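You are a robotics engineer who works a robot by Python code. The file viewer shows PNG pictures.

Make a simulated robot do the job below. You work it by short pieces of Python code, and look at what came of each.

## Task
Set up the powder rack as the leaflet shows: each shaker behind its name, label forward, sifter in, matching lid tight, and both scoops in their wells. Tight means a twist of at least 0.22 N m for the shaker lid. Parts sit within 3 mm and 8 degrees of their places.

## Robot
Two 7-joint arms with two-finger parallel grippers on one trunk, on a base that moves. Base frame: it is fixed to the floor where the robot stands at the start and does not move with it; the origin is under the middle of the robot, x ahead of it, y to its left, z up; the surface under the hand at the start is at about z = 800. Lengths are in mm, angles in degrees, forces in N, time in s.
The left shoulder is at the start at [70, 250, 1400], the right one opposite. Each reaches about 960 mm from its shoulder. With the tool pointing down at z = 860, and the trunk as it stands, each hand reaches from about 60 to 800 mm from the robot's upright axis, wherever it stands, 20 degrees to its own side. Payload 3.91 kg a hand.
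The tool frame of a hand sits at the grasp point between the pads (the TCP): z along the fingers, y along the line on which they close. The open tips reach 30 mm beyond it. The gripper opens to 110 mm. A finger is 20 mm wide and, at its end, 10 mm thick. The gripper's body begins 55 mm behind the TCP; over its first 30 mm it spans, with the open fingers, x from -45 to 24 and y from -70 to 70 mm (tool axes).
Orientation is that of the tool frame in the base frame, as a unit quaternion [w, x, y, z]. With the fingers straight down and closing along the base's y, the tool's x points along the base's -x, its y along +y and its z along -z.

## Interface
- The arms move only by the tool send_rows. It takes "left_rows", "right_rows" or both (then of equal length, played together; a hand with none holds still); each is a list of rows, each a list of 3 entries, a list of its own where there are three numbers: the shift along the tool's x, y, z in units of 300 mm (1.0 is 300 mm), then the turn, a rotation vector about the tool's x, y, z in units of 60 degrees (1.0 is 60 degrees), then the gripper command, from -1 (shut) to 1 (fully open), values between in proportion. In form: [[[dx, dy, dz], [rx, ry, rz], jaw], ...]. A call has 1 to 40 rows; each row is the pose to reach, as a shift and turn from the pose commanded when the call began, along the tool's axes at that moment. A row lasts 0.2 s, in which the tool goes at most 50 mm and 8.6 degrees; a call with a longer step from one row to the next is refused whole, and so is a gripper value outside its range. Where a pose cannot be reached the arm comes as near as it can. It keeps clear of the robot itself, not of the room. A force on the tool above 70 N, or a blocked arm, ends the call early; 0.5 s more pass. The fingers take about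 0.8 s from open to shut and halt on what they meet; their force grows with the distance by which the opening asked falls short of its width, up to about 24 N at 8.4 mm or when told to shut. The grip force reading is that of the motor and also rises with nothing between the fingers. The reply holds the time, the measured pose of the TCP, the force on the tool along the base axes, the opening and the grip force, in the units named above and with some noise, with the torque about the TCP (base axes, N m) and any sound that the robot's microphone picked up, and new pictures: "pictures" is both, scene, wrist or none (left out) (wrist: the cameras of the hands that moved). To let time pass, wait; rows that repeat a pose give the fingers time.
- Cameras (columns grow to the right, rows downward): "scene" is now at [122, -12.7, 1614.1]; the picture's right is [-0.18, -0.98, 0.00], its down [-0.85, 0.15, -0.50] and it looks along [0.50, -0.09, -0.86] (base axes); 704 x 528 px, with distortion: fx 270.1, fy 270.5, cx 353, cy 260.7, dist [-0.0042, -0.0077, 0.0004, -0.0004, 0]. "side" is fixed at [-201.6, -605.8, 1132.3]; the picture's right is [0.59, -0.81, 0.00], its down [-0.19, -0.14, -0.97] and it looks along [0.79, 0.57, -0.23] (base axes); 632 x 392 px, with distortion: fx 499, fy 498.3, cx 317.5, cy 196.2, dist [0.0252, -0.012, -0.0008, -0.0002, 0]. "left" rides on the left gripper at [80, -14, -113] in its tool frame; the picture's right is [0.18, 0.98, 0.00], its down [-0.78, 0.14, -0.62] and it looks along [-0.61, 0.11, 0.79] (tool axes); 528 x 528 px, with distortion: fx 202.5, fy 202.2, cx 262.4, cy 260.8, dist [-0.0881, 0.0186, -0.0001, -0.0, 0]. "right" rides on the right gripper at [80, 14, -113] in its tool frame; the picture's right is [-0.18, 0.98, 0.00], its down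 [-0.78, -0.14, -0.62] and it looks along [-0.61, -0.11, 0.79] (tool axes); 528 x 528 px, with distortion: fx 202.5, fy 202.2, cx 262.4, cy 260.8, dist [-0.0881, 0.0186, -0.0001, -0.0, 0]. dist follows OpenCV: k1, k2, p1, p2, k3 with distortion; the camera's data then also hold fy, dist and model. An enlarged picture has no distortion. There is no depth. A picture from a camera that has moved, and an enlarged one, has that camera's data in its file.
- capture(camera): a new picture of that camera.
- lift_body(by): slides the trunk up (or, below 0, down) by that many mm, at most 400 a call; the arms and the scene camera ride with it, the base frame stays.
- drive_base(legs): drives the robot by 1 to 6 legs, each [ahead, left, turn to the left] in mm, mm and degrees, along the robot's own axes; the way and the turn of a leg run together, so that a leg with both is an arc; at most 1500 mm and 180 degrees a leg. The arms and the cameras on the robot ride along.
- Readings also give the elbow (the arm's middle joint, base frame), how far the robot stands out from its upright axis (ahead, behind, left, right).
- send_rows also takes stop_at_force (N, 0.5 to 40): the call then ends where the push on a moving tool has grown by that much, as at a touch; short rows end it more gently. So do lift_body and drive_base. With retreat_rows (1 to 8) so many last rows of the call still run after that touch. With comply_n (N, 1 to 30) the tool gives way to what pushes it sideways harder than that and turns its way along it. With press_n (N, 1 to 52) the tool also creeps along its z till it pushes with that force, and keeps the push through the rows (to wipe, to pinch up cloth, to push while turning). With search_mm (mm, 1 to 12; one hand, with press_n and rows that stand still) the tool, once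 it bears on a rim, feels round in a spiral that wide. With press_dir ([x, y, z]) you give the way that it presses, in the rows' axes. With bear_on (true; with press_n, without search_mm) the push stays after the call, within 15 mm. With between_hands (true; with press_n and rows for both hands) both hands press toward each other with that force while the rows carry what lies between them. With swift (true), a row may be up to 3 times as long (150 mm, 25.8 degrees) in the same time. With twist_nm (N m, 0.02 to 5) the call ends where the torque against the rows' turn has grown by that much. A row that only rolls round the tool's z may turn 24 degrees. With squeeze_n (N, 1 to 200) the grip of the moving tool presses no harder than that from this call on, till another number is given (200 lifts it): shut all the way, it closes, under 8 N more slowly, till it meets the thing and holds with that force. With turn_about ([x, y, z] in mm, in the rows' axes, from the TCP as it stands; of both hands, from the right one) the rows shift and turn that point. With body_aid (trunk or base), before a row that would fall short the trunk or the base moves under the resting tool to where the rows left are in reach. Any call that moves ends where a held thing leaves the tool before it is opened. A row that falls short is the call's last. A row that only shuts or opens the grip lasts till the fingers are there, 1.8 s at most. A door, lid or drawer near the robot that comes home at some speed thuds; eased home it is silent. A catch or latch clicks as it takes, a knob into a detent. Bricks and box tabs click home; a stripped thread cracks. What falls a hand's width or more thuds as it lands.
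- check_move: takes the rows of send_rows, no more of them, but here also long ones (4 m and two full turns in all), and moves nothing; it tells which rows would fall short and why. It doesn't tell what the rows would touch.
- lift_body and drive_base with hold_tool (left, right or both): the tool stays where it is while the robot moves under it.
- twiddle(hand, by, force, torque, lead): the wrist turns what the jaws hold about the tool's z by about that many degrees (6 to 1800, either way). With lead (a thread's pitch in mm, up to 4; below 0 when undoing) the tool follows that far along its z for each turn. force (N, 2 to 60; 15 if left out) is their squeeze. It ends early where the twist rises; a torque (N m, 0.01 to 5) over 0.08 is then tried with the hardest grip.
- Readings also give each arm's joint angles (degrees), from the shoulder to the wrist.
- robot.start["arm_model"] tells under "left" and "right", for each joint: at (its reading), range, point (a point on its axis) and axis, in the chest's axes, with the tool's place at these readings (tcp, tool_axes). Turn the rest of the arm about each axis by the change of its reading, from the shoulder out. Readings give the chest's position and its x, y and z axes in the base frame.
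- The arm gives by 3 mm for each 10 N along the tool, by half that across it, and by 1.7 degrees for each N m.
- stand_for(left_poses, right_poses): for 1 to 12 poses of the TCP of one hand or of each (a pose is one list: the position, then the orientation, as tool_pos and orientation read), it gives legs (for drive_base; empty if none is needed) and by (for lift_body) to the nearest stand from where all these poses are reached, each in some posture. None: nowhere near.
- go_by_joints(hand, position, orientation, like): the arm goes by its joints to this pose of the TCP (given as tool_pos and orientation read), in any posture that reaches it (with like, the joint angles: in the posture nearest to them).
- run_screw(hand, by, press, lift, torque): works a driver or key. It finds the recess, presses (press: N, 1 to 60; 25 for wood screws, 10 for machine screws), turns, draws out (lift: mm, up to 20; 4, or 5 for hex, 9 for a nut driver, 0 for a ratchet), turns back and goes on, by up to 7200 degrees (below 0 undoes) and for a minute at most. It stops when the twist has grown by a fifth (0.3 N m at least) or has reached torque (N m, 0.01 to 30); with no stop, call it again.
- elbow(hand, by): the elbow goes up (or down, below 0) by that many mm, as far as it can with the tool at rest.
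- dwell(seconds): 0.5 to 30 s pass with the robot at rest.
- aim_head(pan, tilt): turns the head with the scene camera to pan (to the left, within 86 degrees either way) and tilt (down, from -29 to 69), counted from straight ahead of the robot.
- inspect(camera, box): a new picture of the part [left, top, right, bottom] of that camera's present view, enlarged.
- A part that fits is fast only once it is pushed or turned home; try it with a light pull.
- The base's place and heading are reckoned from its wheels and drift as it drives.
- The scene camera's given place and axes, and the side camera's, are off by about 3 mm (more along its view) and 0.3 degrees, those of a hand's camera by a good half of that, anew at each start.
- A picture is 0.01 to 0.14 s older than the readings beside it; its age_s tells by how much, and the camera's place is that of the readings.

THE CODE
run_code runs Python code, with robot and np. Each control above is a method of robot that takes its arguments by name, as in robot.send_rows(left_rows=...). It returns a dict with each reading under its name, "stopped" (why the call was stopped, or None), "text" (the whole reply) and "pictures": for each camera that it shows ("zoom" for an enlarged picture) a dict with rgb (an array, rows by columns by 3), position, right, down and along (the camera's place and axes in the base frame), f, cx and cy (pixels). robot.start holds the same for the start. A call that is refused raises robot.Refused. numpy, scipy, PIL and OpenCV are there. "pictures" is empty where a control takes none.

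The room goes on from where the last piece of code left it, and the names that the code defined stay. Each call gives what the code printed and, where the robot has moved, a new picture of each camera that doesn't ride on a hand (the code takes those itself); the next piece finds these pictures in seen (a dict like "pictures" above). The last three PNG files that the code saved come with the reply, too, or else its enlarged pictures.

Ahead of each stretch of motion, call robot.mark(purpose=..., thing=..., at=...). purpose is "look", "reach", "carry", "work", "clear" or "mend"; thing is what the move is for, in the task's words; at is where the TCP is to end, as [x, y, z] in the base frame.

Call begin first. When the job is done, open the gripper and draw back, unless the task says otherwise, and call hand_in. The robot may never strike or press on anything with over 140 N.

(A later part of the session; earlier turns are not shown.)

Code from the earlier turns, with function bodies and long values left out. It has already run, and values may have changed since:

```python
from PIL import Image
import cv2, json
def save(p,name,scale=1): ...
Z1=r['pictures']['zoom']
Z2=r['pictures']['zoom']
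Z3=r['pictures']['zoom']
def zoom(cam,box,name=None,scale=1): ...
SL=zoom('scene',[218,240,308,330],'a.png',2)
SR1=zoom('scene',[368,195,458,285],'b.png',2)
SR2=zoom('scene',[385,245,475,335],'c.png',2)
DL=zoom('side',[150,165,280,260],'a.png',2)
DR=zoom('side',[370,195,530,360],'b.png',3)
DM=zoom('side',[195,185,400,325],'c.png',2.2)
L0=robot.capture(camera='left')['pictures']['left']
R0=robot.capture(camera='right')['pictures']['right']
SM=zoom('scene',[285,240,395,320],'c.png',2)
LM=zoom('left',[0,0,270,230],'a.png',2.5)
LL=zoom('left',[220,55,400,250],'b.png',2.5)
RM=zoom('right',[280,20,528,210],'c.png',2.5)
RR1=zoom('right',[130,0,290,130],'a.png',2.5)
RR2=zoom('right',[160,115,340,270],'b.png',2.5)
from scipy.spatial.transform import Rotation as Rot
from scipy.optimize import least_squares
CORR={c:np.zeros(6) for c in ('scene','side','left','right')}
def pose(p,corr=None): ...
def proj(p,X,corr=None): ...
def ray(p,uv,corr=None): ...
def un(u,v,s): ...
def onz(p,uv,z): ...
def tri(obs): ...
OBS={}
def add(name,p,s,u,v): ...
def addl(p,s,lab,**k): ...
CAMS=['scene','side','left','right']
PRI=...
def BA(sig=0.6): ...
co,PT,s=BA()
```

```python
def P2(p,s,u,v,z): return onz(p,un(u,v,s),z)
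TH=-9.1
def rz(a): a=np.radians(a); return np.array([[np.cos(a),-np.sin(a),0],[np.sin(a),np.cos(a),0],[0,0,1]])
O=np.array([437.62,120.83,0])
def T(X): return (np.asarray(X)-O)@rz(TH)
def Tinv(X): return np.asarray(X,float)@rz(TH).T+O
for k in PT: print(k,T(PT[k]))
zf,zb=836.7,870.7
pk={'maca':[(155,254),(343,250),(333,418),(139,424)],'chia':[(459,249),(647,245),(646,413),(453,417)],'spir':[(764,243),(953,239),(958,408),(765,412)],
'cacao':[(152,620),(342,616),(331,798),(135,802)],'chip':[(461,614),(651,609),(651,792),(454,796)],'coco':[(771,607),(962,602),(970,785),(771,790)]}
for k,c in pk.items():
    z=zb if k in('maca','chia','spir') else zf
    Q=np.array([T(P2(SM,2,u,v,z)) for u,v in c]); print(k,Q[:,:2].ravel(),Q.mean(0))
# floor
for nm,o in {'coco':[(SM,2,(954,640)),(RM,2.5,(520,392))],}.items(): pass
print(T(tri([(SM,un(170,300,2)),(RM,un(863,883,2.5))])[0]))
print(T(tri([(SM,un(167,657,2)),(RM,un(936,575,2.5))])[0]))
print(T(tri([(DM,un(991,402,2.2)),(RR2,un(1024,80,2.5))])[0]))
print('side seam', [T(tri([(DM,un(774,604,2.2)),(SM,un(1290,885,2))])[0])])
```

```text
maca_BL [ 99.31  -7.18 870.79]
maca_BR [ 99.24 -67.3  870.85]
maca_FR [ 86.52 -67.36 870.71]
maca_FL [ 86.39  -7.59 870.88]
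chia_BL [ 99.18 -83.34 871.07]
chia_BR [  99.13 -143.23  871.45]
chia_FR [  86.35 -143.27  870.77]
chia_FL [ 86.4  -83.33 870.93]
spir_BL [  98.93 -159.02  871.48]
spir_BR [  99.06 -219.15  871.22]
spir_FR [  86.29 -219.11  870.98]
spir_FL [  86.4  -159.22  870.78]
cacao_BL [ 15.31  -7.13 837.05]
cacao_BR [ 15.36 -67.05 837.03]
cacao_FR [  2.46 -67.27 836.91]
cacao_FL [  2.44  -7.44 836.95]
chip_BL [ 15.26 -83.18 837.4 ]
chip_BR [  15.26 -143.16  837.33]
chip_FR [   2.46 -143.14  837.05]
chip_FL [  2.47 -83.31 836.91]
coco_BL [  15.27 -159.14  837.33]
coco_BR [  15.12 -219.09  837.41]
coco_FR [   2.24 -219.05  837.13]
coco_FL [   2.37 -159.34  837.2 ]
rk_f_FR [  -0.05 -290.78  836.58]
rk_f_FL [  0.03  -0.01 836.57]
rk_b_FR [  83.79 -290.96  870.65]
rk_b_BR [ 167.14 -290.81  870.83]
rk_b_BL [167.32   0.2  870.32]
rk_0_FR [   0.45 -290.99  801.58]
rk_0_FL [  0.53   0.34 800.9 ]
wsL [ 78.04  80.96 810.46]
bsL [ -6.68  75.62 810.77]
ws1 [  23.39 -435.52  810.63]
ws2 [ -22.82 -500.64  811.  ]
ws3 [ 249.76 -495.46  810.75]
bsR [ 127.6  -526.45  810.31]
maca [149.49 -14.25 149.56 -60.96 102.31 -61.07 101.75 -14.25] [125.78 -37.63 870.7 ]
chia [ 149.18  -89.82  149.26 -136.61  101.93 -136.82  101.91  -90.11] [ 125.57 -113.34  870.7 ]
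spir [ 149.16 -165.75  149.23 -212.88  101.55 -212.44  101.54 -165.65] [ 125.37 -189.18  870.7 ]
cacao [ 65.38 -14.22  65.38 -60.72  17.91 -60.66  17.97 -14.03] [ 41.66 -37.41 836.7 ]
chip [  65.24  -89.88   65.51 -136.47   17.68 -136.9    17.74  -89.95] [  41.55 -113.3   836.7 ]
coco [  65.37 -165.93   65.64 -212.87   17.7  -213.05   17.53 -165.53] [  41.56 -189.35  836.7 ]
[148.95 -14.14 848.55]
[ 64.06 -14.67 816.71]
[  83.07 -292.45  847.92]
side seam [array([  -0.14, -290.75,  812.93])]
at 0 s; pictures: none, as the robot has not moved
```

```python
from scipy.ndimage import map_coordinates, gaussian_filter
def prep(p):
    if 'g' not in p:
        im=np.sqrt(p['rgb'].astype(float)/255)
        p['g']=np.stack([gaussian_filter(im[...,i],0.6) for i in range(3)],-1)
    return p['g']
def edge_search(p,uv,nrm,w):
    g=prep(p); t=np.arange(-w-1,w+1.01,0.25)
    Q=uv[:,None,:]+t[None,:,None]*nrm[:,None,:]
    V=np.stack([map_coordinates(g[...,i],[Q[...,1],Q[...,0]],order=1,mode='nearest') for i in range(3)],-1)
    D=np.linalg.norm(V[:,4:]-V[:,:-4],axis=-1); tt=t[2:-2]
    W=D*np.exp(-0.5*(tt/(w*1.0))**2)[None]
    j=W.argmax(1); j=np.clip(j,1,len(tt)-2); i=np.arange(len(uv))
    # climb to the local max of D
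    for _ in range(4):
        j=np.clip(j+(D[i,j+1]>D[i,j]).astype(int)-(D[i,j-1]>D[i,j]).astype(int),1,len(tt)-2)
    a,b,c=D[i,j-1],D[i,j],D[i,j+1]
    off=tt[j]+0.25*np.clip(0.5*(a-c)/np.minimum(a-2*b+c,-1e-9),-1,1)
    H,Wd=g.shape[:2]
    ok=(uv[:,0]>2)&(uv[:,0]<Wd-3)&(uv[:,1]>2)&(uv[:,1]<H-3)&(b>0.008)
    return off,b,ok
def fit_edges(model,x0,pics,ws=(4,2.5,1.5,1.5),free=None,prior=None):
    # model(x,p)-> (points Nx3, tangents Nx3)
    x=np.array(x0,float); free=list(range(len(x))) if free is None else free
    for w in ws:
        data=[]
        for p in pics:
            X,Tn=model(x,p); uv=proj(p,X); d=proj(p,X+0.05*Tn)-uv; d/=np.linalg.norm(d,axis=1)[:,None]+1e-12
            n=np.stack([-d[:,1],d[:,0]],1); off,b,ok=edge_search(p,uv,n,w)
            data.append((p,uv+off[:,None]*n,n,ok))
        def res(v):
            y=x.copy(); y[free]=v; r=[]
            for p,t,n,ok in data: r.append((((proj(p,model(y,p)[0])-t)*n).sum(1))[ok])
            return np.concatenate(r)
        s=least_squares(res,x[free],loss='cauchy',f_scale=0.5); x[free]=s.x
    return x,float(np.median(np.abs(s.fun)))
AN=np.linspace(0,2*np.pi,90,endpoint=False)
def circ(x,p=None):
    c,s=np.cos(AN),np.sin(AN)
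    return np.stack([x[0]+x[3]*c,x[1]+x[3]*s,x[2]+0*c],1),np.stack([-s,c,0*c],1)
def crop_overlay(p,curves,margin=25,size=420,center=None):
    allp=np.concatenate([proj(p,c) for c in curves]); lo=allp.min(0)-margin; hi=allp.max(0)+margin
    c=(lo+hi)/2; h=max(hi-lo)/2; s=size/(2*h)
    M=np.array([[s,0,-s*(c[0]-h)],[0,s,-s*(c[1]-h)]])
    im=cv2.warpAffine(p['rgb'],M,(size,size),flags=cv2.INTER_CUBIC)
    im=(255*(im/255.)**0.75).astype(np.uint8)
    for cu in curves:
        for q in proj(p,cu)@M[:,:2].T+M[:,2]:
            cv2.circle(im,(int(q[0]*16),int(q[1]*16)),14,(255,40,40),-1,cv2.LINE_AA,4)
    return im
def sheet(ims,name,cols=3):
    while len(ims)%cols: ims.append(np.zeros_like(ims[0]))
    Image.fromarray(np.vstack([np.hstack(ims[i:i+cols]) for i in range(0,len(ims),cols)])).save(name)
J0={'cacao':[(SL,2,458,212),(LL,2.5,634,1180),(DL,2,690,135)],'chia':[(SL,2,781,172),(LL,2.5,295,1105),(DL,2,895,175)],
'maca':[(SR1,2,665,711),(RR2,2.5,688,408),(DR,3,626,231)],'spir':[(SR1,2,850,479),(RR2,2.5,464,742),(DR,3,1028,220)],
'chip':[(SR1,2,805,183),(RR2,2.5,506,1082),(DR,3,1250,138)],'coco':[(SR2,2,1023,433),(RR1,2.5,222,812),(DR,3,903,482)]}
NECK={}; ims=[]
for k,o in J0.items():
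    X,e=tri([(p,un(u,v,s)) for p,s,u,v in o]); pics=[a[0] for a in o]
    x,m=fit_edges(circ,[*X,20],pics,ws=(2,1.5,1)); NECK[k]=x; print(k,X,np.round(e,1),x,m)
    ims+=[crop_overlay(p,[circ(x)[0][::2]],10,300) for p in pics]
sheet(ims,'a.png',6)
```

```text
cacao [602.54 248.35 893.22] [0.6 0.6 0.4] [603.25 249.27 893.04  20.01] 0.18760655905293616
chia [598.91 164.08 892.8 ] [0.7 1.  0.3] [599.46 164.66 892.9   20.04] 0.2105068727426668
maca [ 516.44 -264.95  892.95] [0.3 0.3 0.5] [ 517.05 -264.91  892.7    20.08] 0.19816017119424745
spir [ 580.27 -337.11  892.64] [0.5 0.4 0.5] [ 581.13 -337.43  892.59   20.12] 0.20741820701812083
chip [ 684.11 -357.06  892.63] [0.3 0.7 0.4] [ 685.44 -357.2   892.61   20.06] 0.20201236878188333
coco [ 403.62 -378.2   892.33] [1.  1.  0.3] [ 404.1  -377.82  892.7    20.09] 0.2639307676304111
at 0 s; pictures: a.png
```

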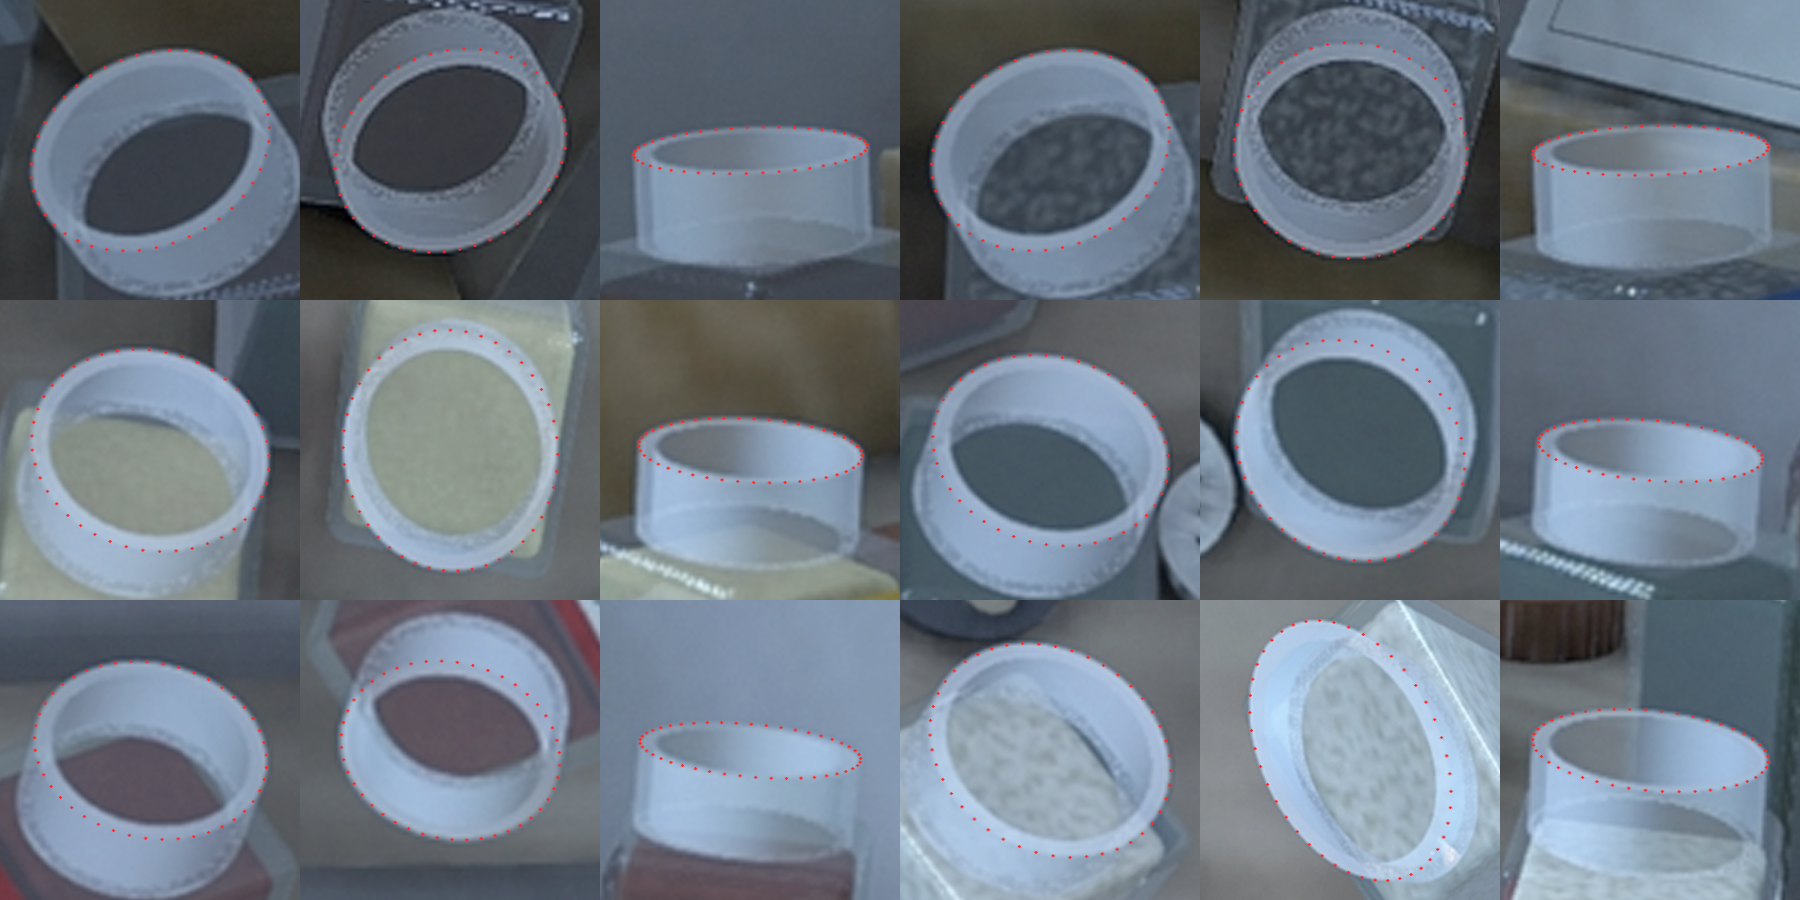

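```python
ZT=800.7
E0={'cacao':(SL,(493,449),(645,420)),'chia':(SL,(786,408),(936,390)),'maca':(SR1,(526,921),(680,946)),'spir':(SR1,(720,706),(857,716)),'chip':(SR1,(715,438),(838,400)),'coco':(SR2,(808,548),(907,673))}
def box(x,p):
    # x: cx,cy,zbottom,yaw,half,height ; silhouette-ish straight edges
    R=rz(x[3]); o,_=pose(p); l=R.T@(o-np.array([x[0],x[1],x[2]])); h=x[4]; H=x[5]
    P=[];Tn=[]; t=np.linspace(-0.75,0.75,14)
    for ax in (0,1):
        for sg in (-1,1):
            vis=box.vis[(id(p),ax,sg)] if (id(p),ax,sg) in box.vis else box.vis.setdefault((id(p),ax,sg),sg*l[ax]>h)
            n=np.zeros(3); n[ax]=sg; e=np.zeros(3); e[1-ax]=1
            z=0.45 if vis else H-0.45
            P.append(n*(h-0.45)+t[:,None]*h*e+[0,0,z]); Tn.append(np.tile(e,(len(t),1)))
    rr=1.8
    ang={}
    for sx in (-1,1):
        for sy in (-1,1):
            if box.vis[(id(p),0,sx)]!=box.vis[(id(p),1,sy)]:
                c=np.array([sx*(h-rr),sy*(h-rr),0]); d=c-l; d[2]=0; d/=np.linalg.norm(d); n=np.array([-d[1],d[0],0]); n*=np.sign(n@c)
                zz=np.linspace(5,H-5,24); P.append(c+n*rr+zz[:,None]*[0,0,1]); Tn.append(np.tile([0,0,1.],(24,1)))
    return np.concatenate(P)@R.T+[x[0],x[1],x[2]],np.concatenate(Tn)@R.T
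BOX={}; ims=[]
for k,(p,a,b) in E0.items():
    A,B=P2(p,2,*a,ZT),P2(p,2,*b,ZT); d=A-B; yaw=np.degrees(np.arctan2(d[1],d[0]))-90
    box.vis={}; pics=[o[0] for o in J0[k]]
    x,m=fit_edges(box,[*NECK[k][:2],ZT,yaw,22.5,76],pics,ws=(2,1.5,1)); BOX[k]=x
    print(k,round(yaw,1),np.linalg.norm(d),x,m)
    ims+=[crop_overlay(p,[box(x,p)[0]],10,400) for p in pics]
sheet(ims[:9],'a.png',3); sheet(ims[9:],'b.png',3)
```

```text
cacao 2.1 42.94115928966386 [603.13 248.99 801.53   2.66  22.44  75.16] 0.2511903400658259
chia -2.6 42.939599389974234 [599.13 164.24 802.08  -2.85  22.52  74.62] 0.31915151637772743
maca -20.9 44.40228049652839 [ 516.82 -264.69  800.47  -18.75   22.16   75.45] 0.5958114594683956
spir -15.4 40.868355144780686 [ 580.86 -337.2   801.21  -17.85   22.54   74.77] 0.303894700556209
chip 9.6 43.52857038159819 [ 685.55 -357.54  800.48   12.18   22.37   74.83] 0.316641011771351
coco -70.7 42.53569280046636 [ 404.16 -378.14  799.49  -72.64   22.36   79.02] 0.4824478832727429
at 0 s; pictures: a.png, b.png
```

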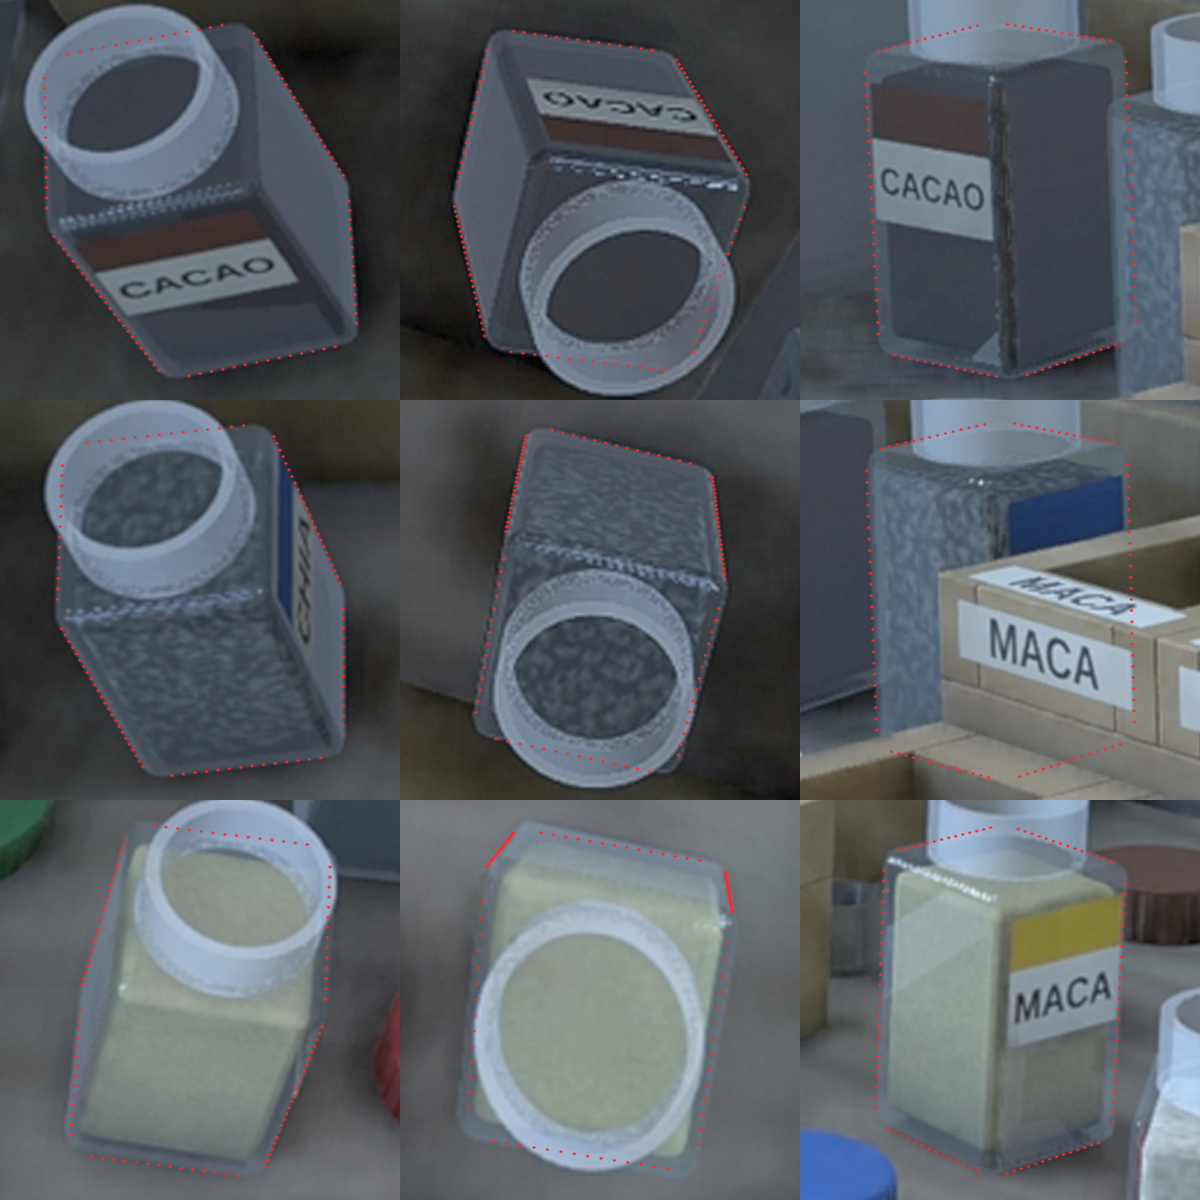

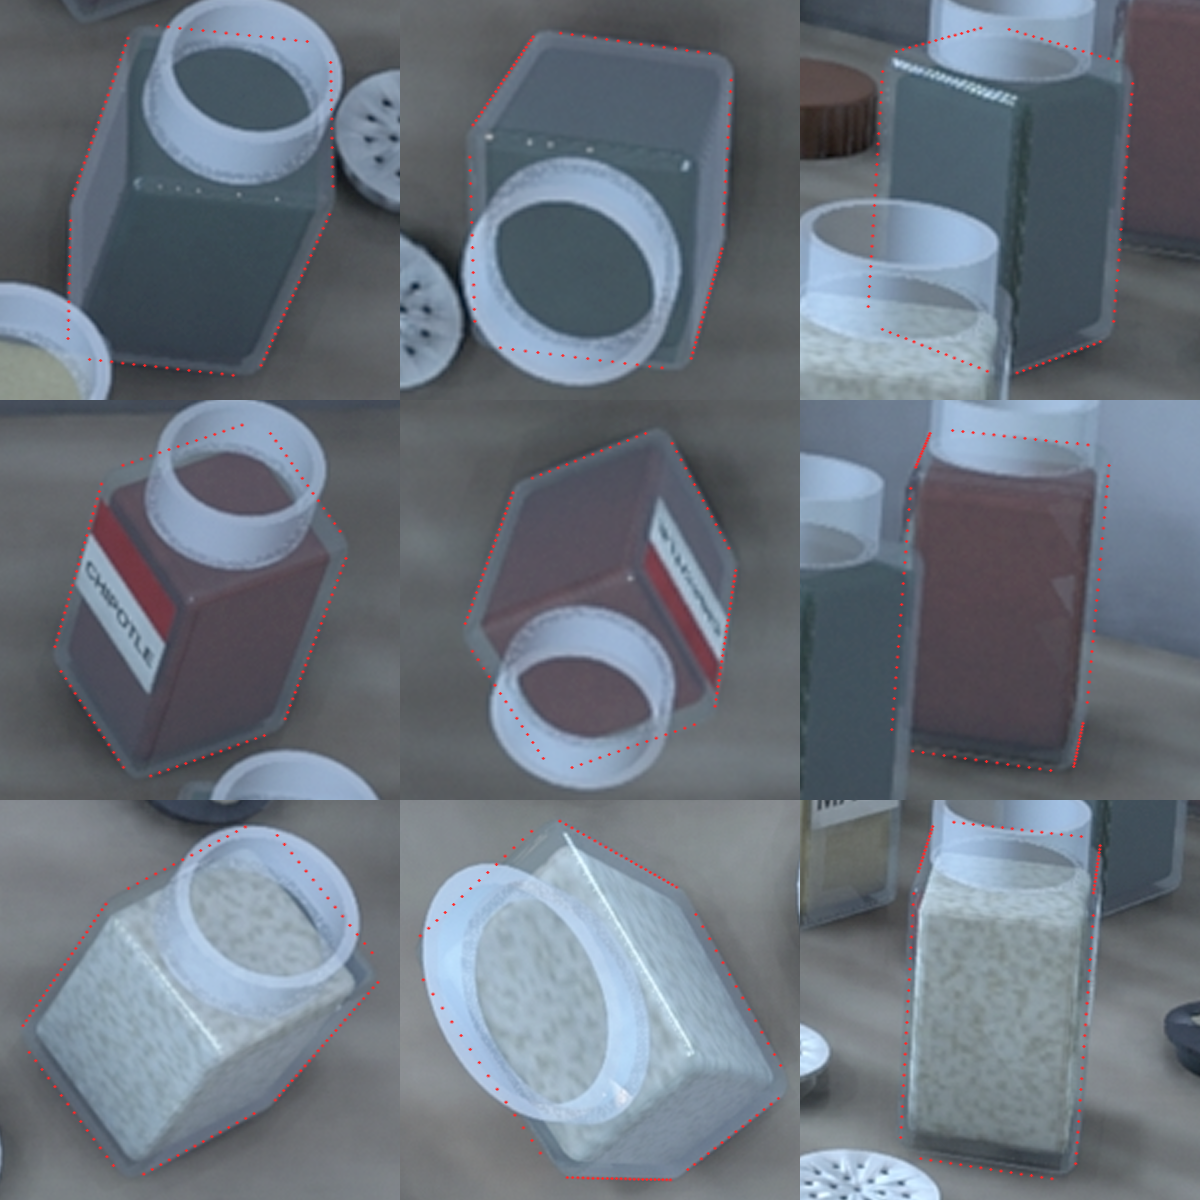

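```python
C0={'lid_yellow':([(SL,2,392,660),(LL,2.5,858,735),(DL,2,357,428)],24),
'lid_brown':([(SR1,2,356,363),(RR2,2.5,902,935),(DR,3,800,312)],24),
'lid_green':([(SR1,2,437,622),(RR2,2.5,863,645)],24),
'lid_red':([(SR1,2,866,838),(RR2,2.5,429,361)],24),
'lid_blue':([(SR2,2,469,537),(RR1,2.5,1000,884),(DR,3,391,645)],24),
'lid_white':([(SR2,2,463,799),(RR1,2.5,1035,335),(DR,3,125,732)],24)}
CIR={}; ims=[]
for k,(o,r0) in C0.items():
    X,e=tri([(p,un(u,v,s)) for p,s,u,v in o]); pics=[a[0] for a in o]
    x,m=fit_edges(circ,[*X,r0],pics,ws=(3,2,1.5,1)); CIR[k]=x; print(k,X,np.round(e,1),x,m,T(x[:3]))
    ims+=[crop_overlay(p,[circ(x)[0][::2]],14,250) for p in pics]
for k in ('wsL','bsL','ws1','ws2','ws3','bsR'):
    pics=[a[0] for a in OBS[k]]
    x,m=fit_edges(circ,[*PT[k],19.5],pics,ws=(3,2,1.5,1)); CIR[k]=x; print(k,PT[k],x,m,T(x[:3]))
    ims+=[crop_overlay(p,[circ(x)[0][::2]],14,250) for p in pics]
for k,o,r0 in (('well_b',[(SM,2,1144,318),(RR2,2.5,1170,310),(DM,2.2,1006,267)],20),('well_f',[(SM,2,1157,688),(RM,2.5,221,495),(DM,2.2,802,448)],15.5)):
    X,e=tri([(p,un(u,v,s)) for p,s,u,v in o]); pics=[a[0] for a in o]
    x,m=fit_edges(circ,[*X,r0],pics,ws=(3,2,1.5,1)); CIR[k]=x; print(k,X,np.round(e,1),x,m,T(x[:3]))
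    ims+=[crop_overlay(p,[circ(x)[0][::2]],14,250) for p in pics]
sheet(ims,'a.png',7)
def tt(name,*o):
    X,e=tri([(p,un(u,v,s)) for p,s,u,v in o]); print(name,X,'T',T(X),np.round(e,1)); return X
tt('leaf BR',(RR2,2.5,1274,708),(LM,2.5,290,985),(DR,3,337,106))
tt('leaf TR',(Z1,1,667,40),(Z2,1,546,22))
tt('leaf TL',(Z1,1,38,46),(Z2,1,198,23))
tt('plinth TR',(RR2,2.5,1268,675),(LM,2.5,296,962),(DR,3,330,125))
tt('leaf2 BL',(SR1,2,1141,629),(RR2,2.5,155,653),(DR,3,1461,702))
print('wall',T(P2(LL,2.5,1277,297,ZT)),T(P2(LL,2.5,800,1080,ZT)),T(P2(SL,2,180,1000,ZT)),T(P2(SL,2,370,160,ZT)))
print('backwall',T(P2(SR1,2,300,150,ZT)))
tt('sill',(DL,2,100,65),(SL,2,100,730))
tt('scoopL top',(SL,2,462,728),(LL,2.5,893,443),(DL,2,287,256))
tt('scoopR top',(SM,2,1104,30),(RR2,2.5,1160,668),(DM,2.2,1152,166))
```

```text
lid_yellow [510.38 289.28 820.23] [0.6 0.9 0.4] [511.56 290.6  818.85  23.71] 0.28865147471892283 [ 46.16 179.32 818.85]
lid_brown [ 697.84 -232.48  818.06] [0.7 0.9 1.2] [ 697.86 -231.79  818.2    23.64] 0.21734777734937416 [ 312.73 -307.02  818.2 ]
lid_green [ 598.15 -232.29  820.11] [0.1 0.1] [ 599.56 -232.73  817.77   23.66] 0.2822378986571017 [ 215.82 -323.5   817.77]
lid_red [ 504.8  -334.92  819.84] [0. 0.] [ 505.88 -335.72  817.89   23.81] 0.21606889056036538 [ 139.6  -440.01  817.89]
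lid_blue [ 430.45 -254.34  818.13] [0.4 0.4 0.2] [ 430.86 -254.36  818.17   23.88] 0.2880097994731517 [  52.67 -371.54  818.17]
lid_white [ 359.44 -231.9   818.06] [0.2 0.2 0.1] [ 359.56 -231.78  818.31   23.8 ] 0.2758804221421165 [ -21.31 -360.52  818.31]
wsL [527.48 188.43 810.46] [527.53 188.73 810.52  20.08] 0.178000322364844 [ 78.04  81.26 810.52]
bsL [442.98 196.56 810.77] [443.07 196.53 810.83  19.87] 0.19957712811201606 [ -6.59  75.61 810.83]
ws1 [ 391.83 -312.91  810.63] [ 391.88 -313.02  810.71   20.14] 0.21349003955306406 [  23.46 -435.63  810.71]
ws2 [ 335.91 -369.9   811.  ] [ 335.76 -370.08  810.77   20.16] 0.2411295696791564 [ -22.94 -500.84  810.77]
ws3 [ 605.87 -407.9   810.75] [ 606.08 -407.92  810.69   20.23] 0.20060657289981063 [ 249.96 -495.45  810.69]
bsR [ 480.35 -419.18  810.31] [ 480.36 -419.19  810.57   19.99] 0.3404741468816943 [ 127.61 -526.46  810.57]
well_b [ 520.56 -154.98  870.47] [0.2 0.4 0.3] [ 520.75 -154.81  870.5    19.51] 0.21160587846334472 [ 125.68 -259.03  870.5 ]
well_f [ 437.58 -141.78  836.91] [0.1 0.4 0.3] [ 437.78 -141.52  836.58   15.04] 0.20604836084161626 [  41.65 -259.03  836.58]
leaf BR [ 613.58 -130.72  880.91] T [ 213.53 -220.56  880.91] [0.2 0.1 0.1]
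leaf TR [ 761.84 -155.37 1140.16] T [ 363.82 -221.44 1140.16] [0. 0.]
leaf TL [ 829.99  256.63 1141.04] T [ 365.95  196.15 1141.04] [0.2 0.2]
plinth TR [ 607.67 -131.16  876.15] T [ 207.77 -221.92  876.15] [1.3 0.9 1.2]
leaf2 BL [ 566.24 -446.05  805.28] T [ 216.66 -539.4   805.28] [0.3 0.2 0.2]
wall [-58.86 223.46 800.7 ] [133.54 225.47 800.7 ] [-40.54 223.19 800.7 ] [216.88 224.41 800.7 ]
backwall [ 415.57 -297.95  800.7 ]
sill [451.78 312.02 929.82] T [-16.25 191.02 929.82] [0.6 0.6]
scoopL top [458.29 247.83 885.2 ] T [  0.33 128.67 885.2 ] [1.4 1.4 0.5]
scoopR top [ 596.27 -160.56  885.11] T [ 201.16 -252.76  885.11] [0.2 0.2 0. ]
at 0 s; pictures: a.png
```

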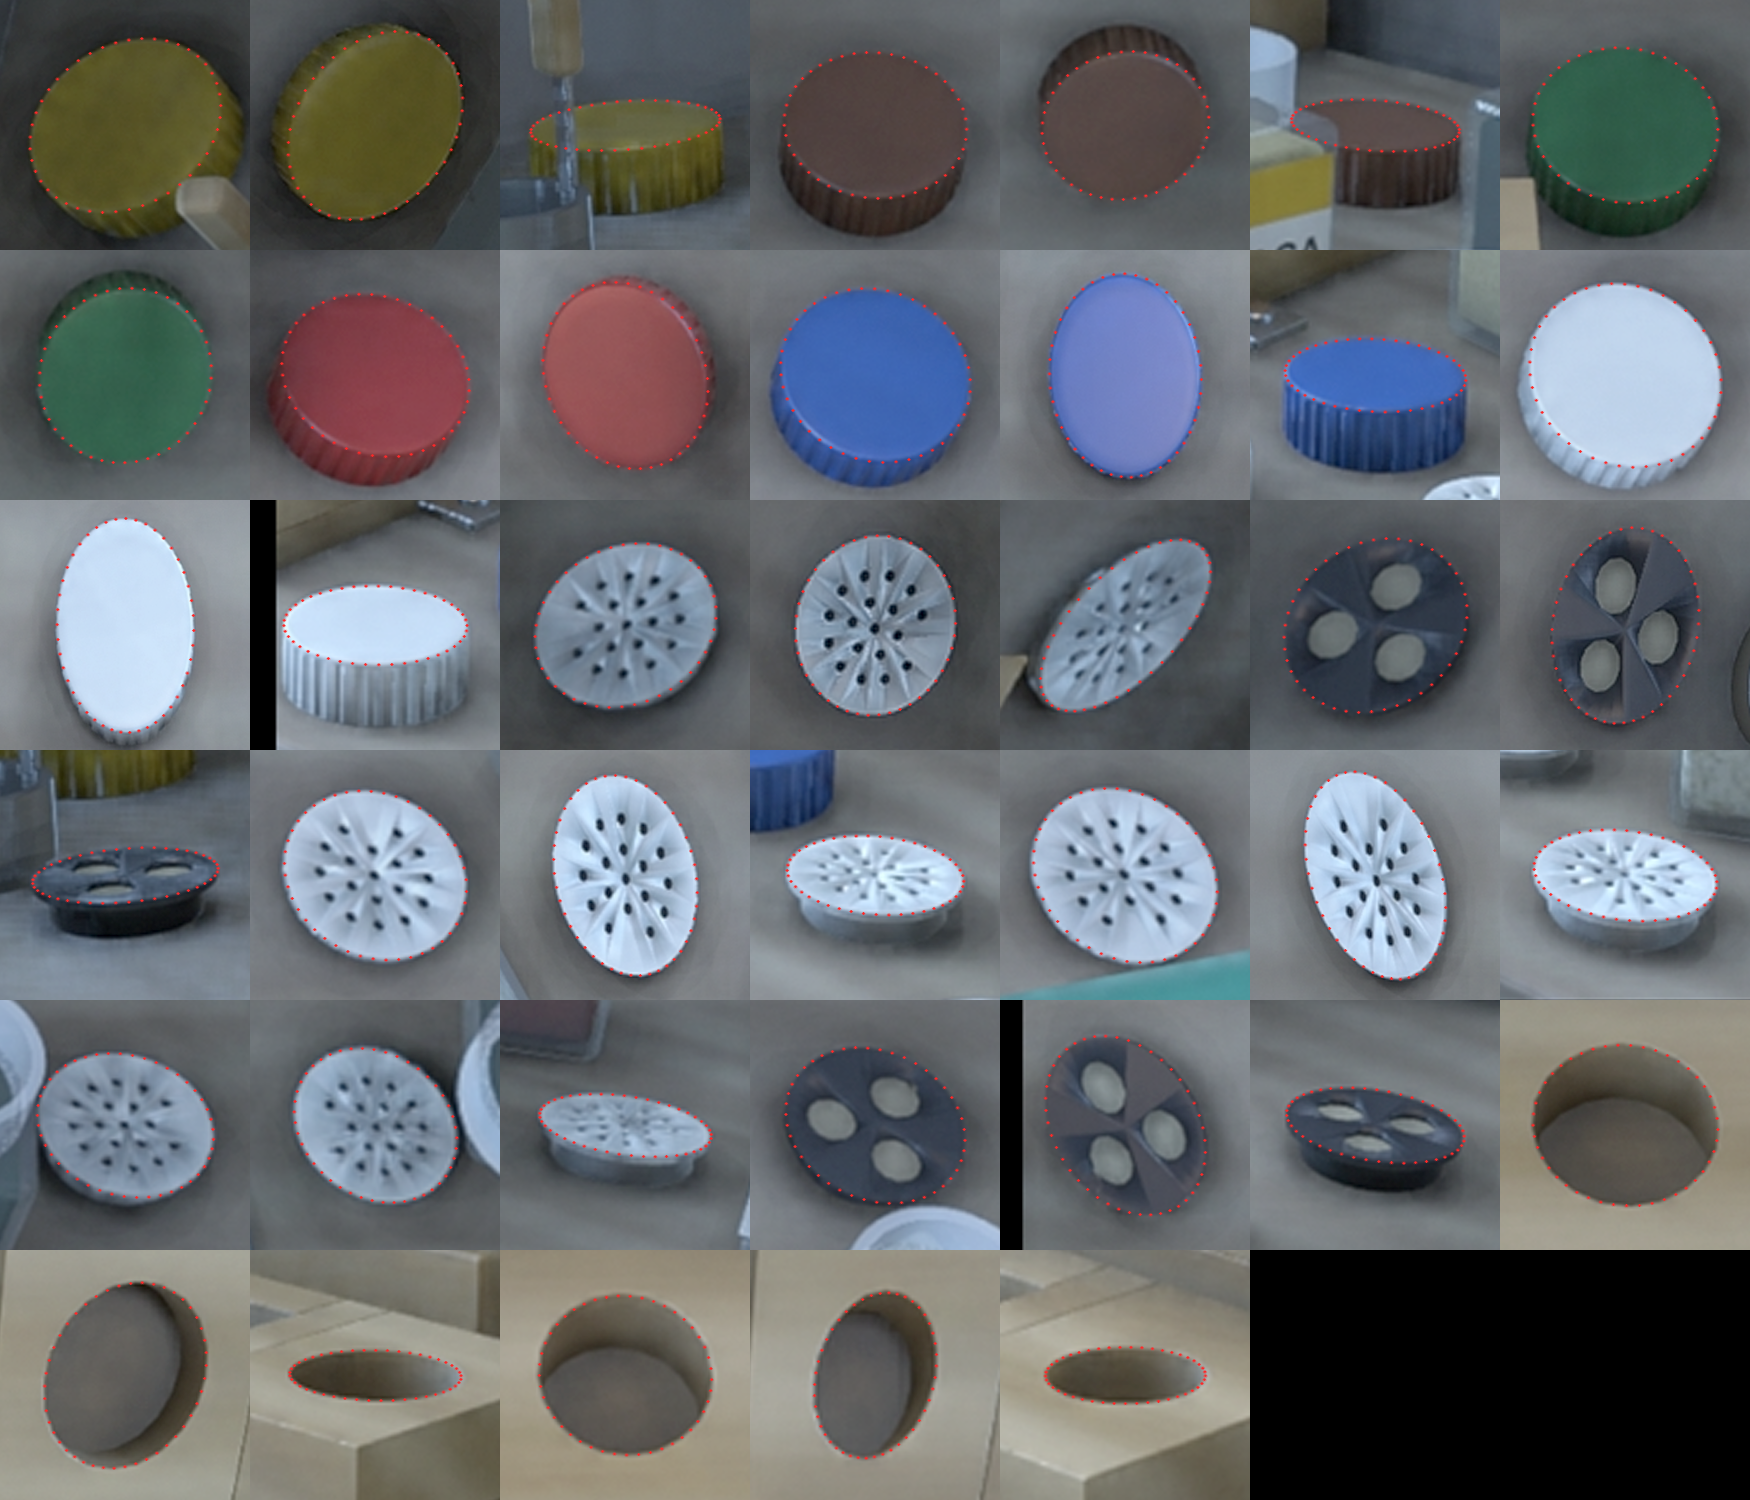

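```python
def zoomc(cam,box,name=None,scale=1):
    p=zoom(cam,box,name,scale); p['cam']=cam; return p
G1=zoomc('side',[350,0,480,110],'a.png',2.5)
G2=zoomc('side',[170,0,290,145],'b.png',3)
G3=zoomc('scene',[380,90,480,220],'c.png',2.2)
for p in (G1,G2,G3): print({k:(v if k!='rgb' else v.shape) for k,v in p.items() if k in('f','cx','cy','rgb')})
```

```text
{'f': 1772.7, 'cx': -29.4, 'cy': 694.7, 'rgb': (389, 632, 3)}
{'f': 1344.8, 'cx': 551.0, 'cy': 527.0, 'rgb': (389, 632, 3)}
{'f': 1082.6, 'cx': 41.4, 'cy': 687.7, 'rgb': (525, 704, 3)}
at 0 s; pictures: a.png, b.png, c.png
```

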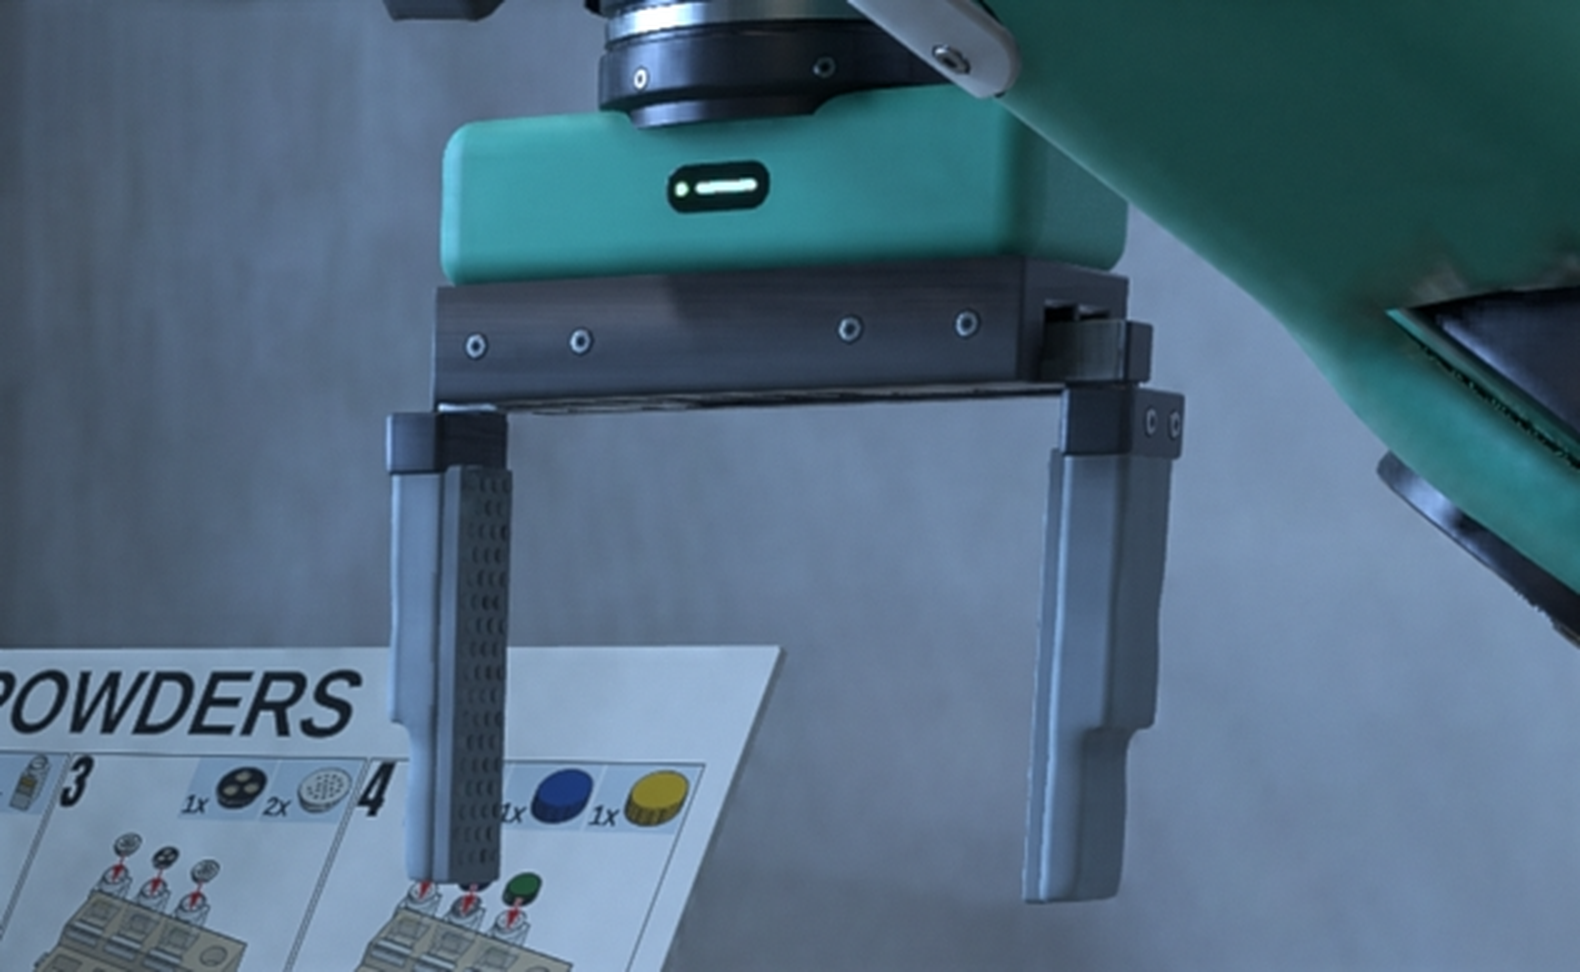

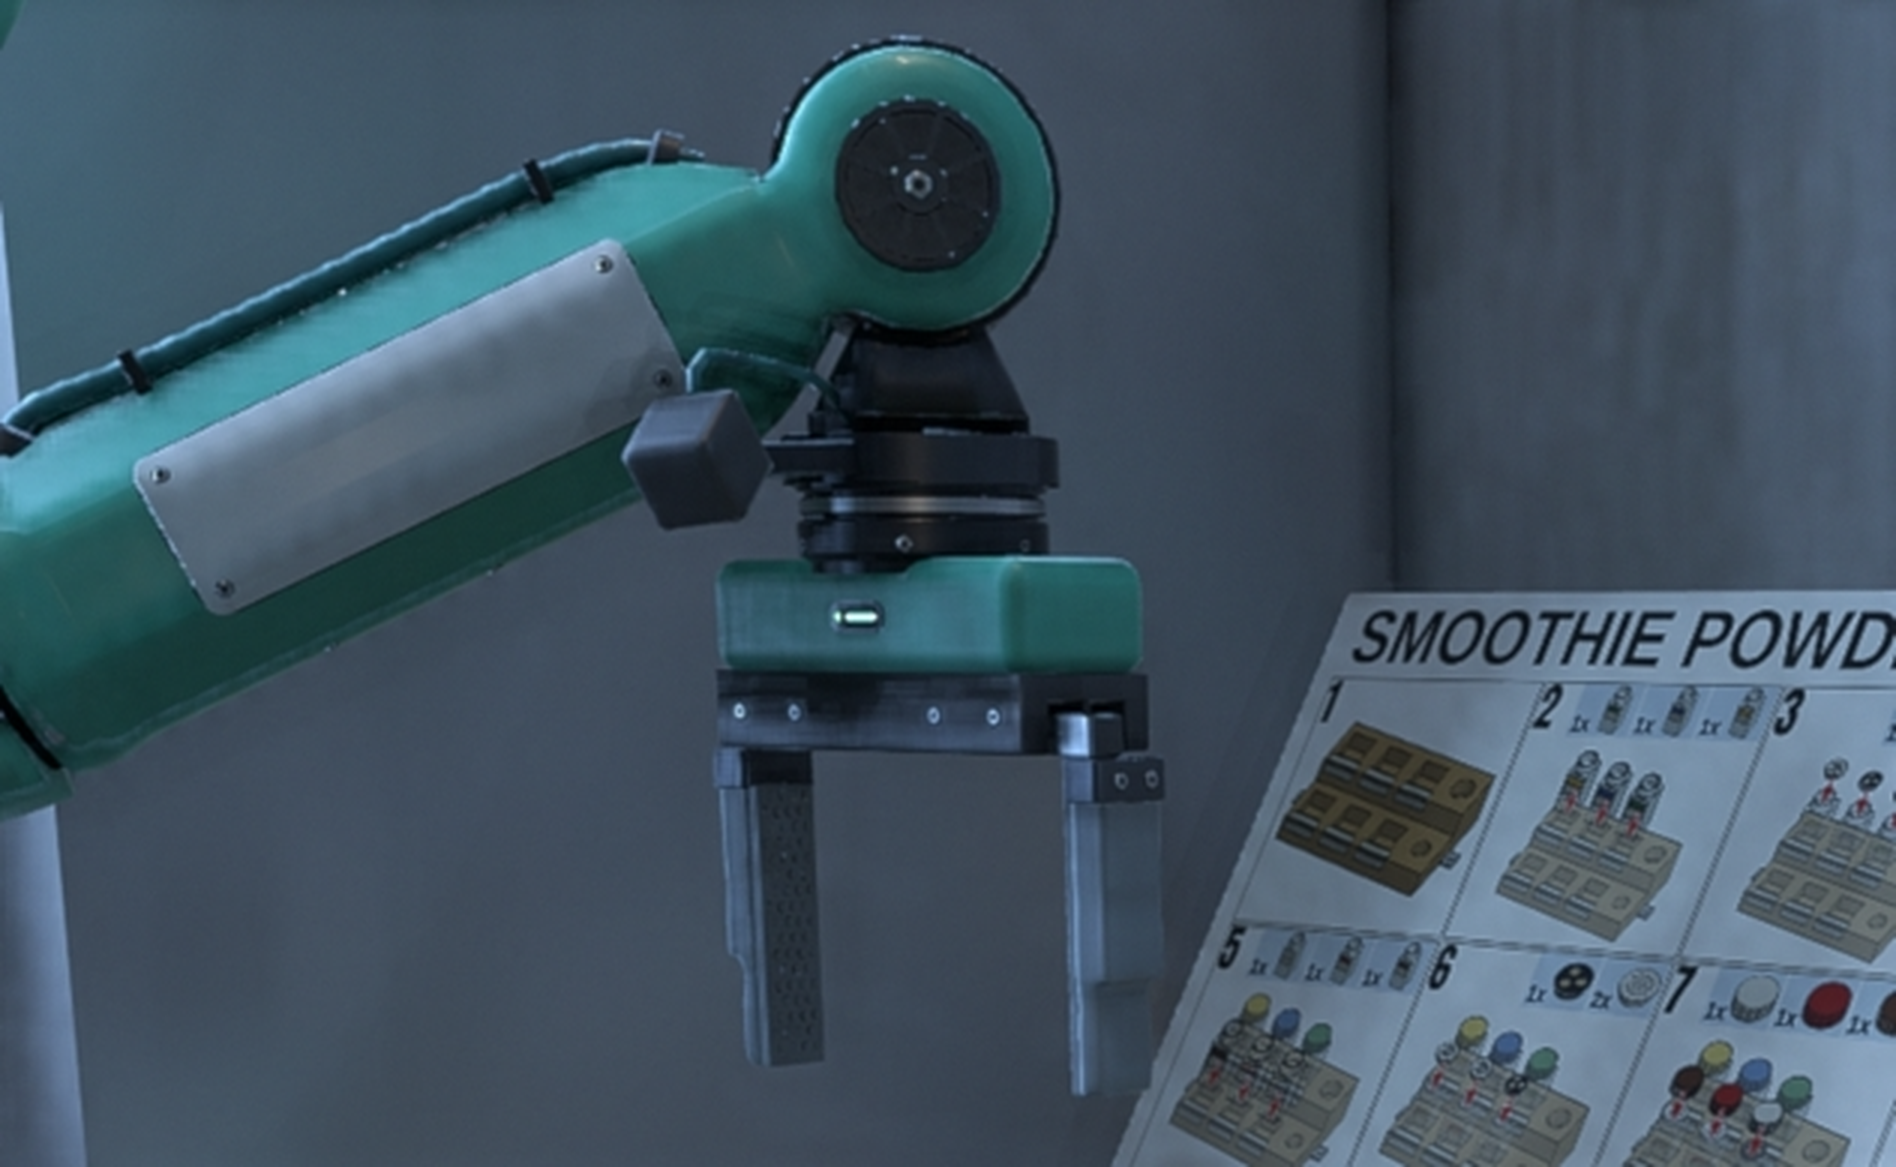

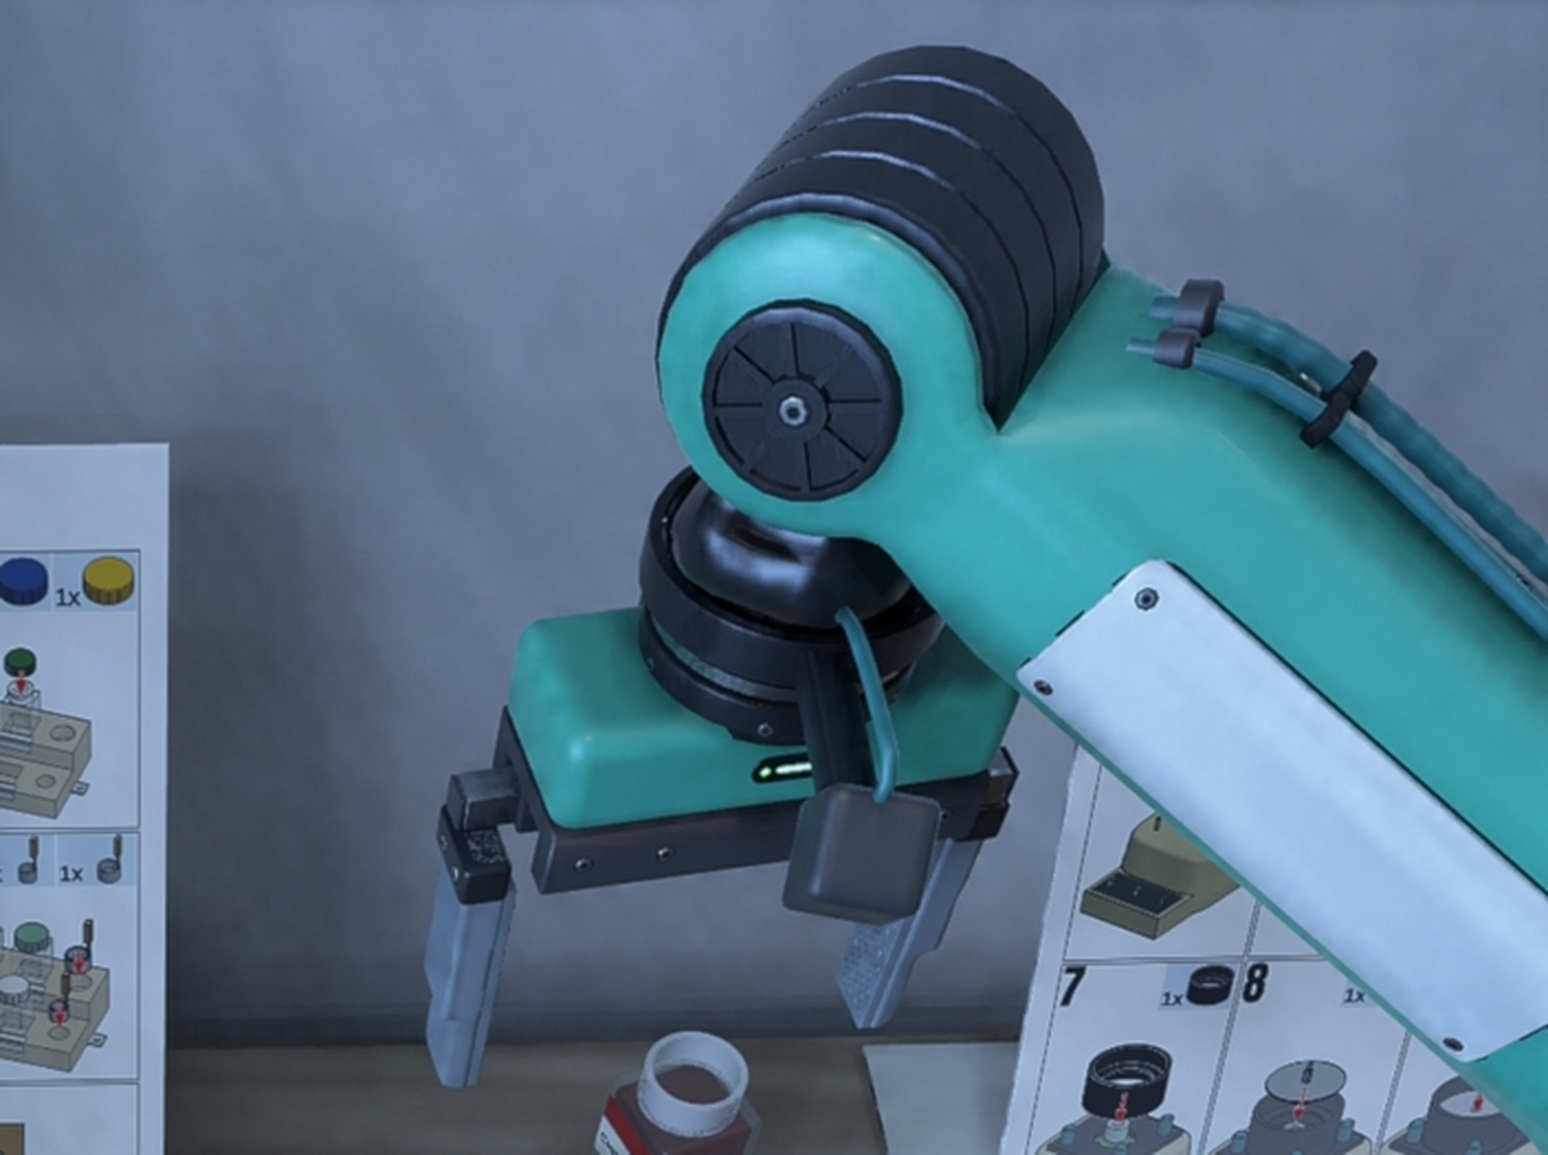

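```python
W1=zoomc('scene',[0,120,260,420],'a.png',2)
W2=zoomc('side',[0,0,240,260],'b.png',2.5)
W3=zoomc('left',[330,0,528,260],'c.png',2)
for p in (W1,W2,W3): print({k:(v if k!='rgb' else v.shape) for k,v in p.items() if k in('f','cx','cy','rgb')})
```

```text
{'f': 451.5, 'cx': 670.5, 'cy': 246.1, 'rgb': (525, 704, 3)}
{'f': 749.2, 'cx': 479.9, 'cy': 293.5, 'rgb': (389, 632, 3)}
{'f': 368.1, 'cx': -19.1, 'cy': 529.4, 'rgb': (528, 528, 3)}
at 0 s; pictures: a.png, b.png, c.png
```

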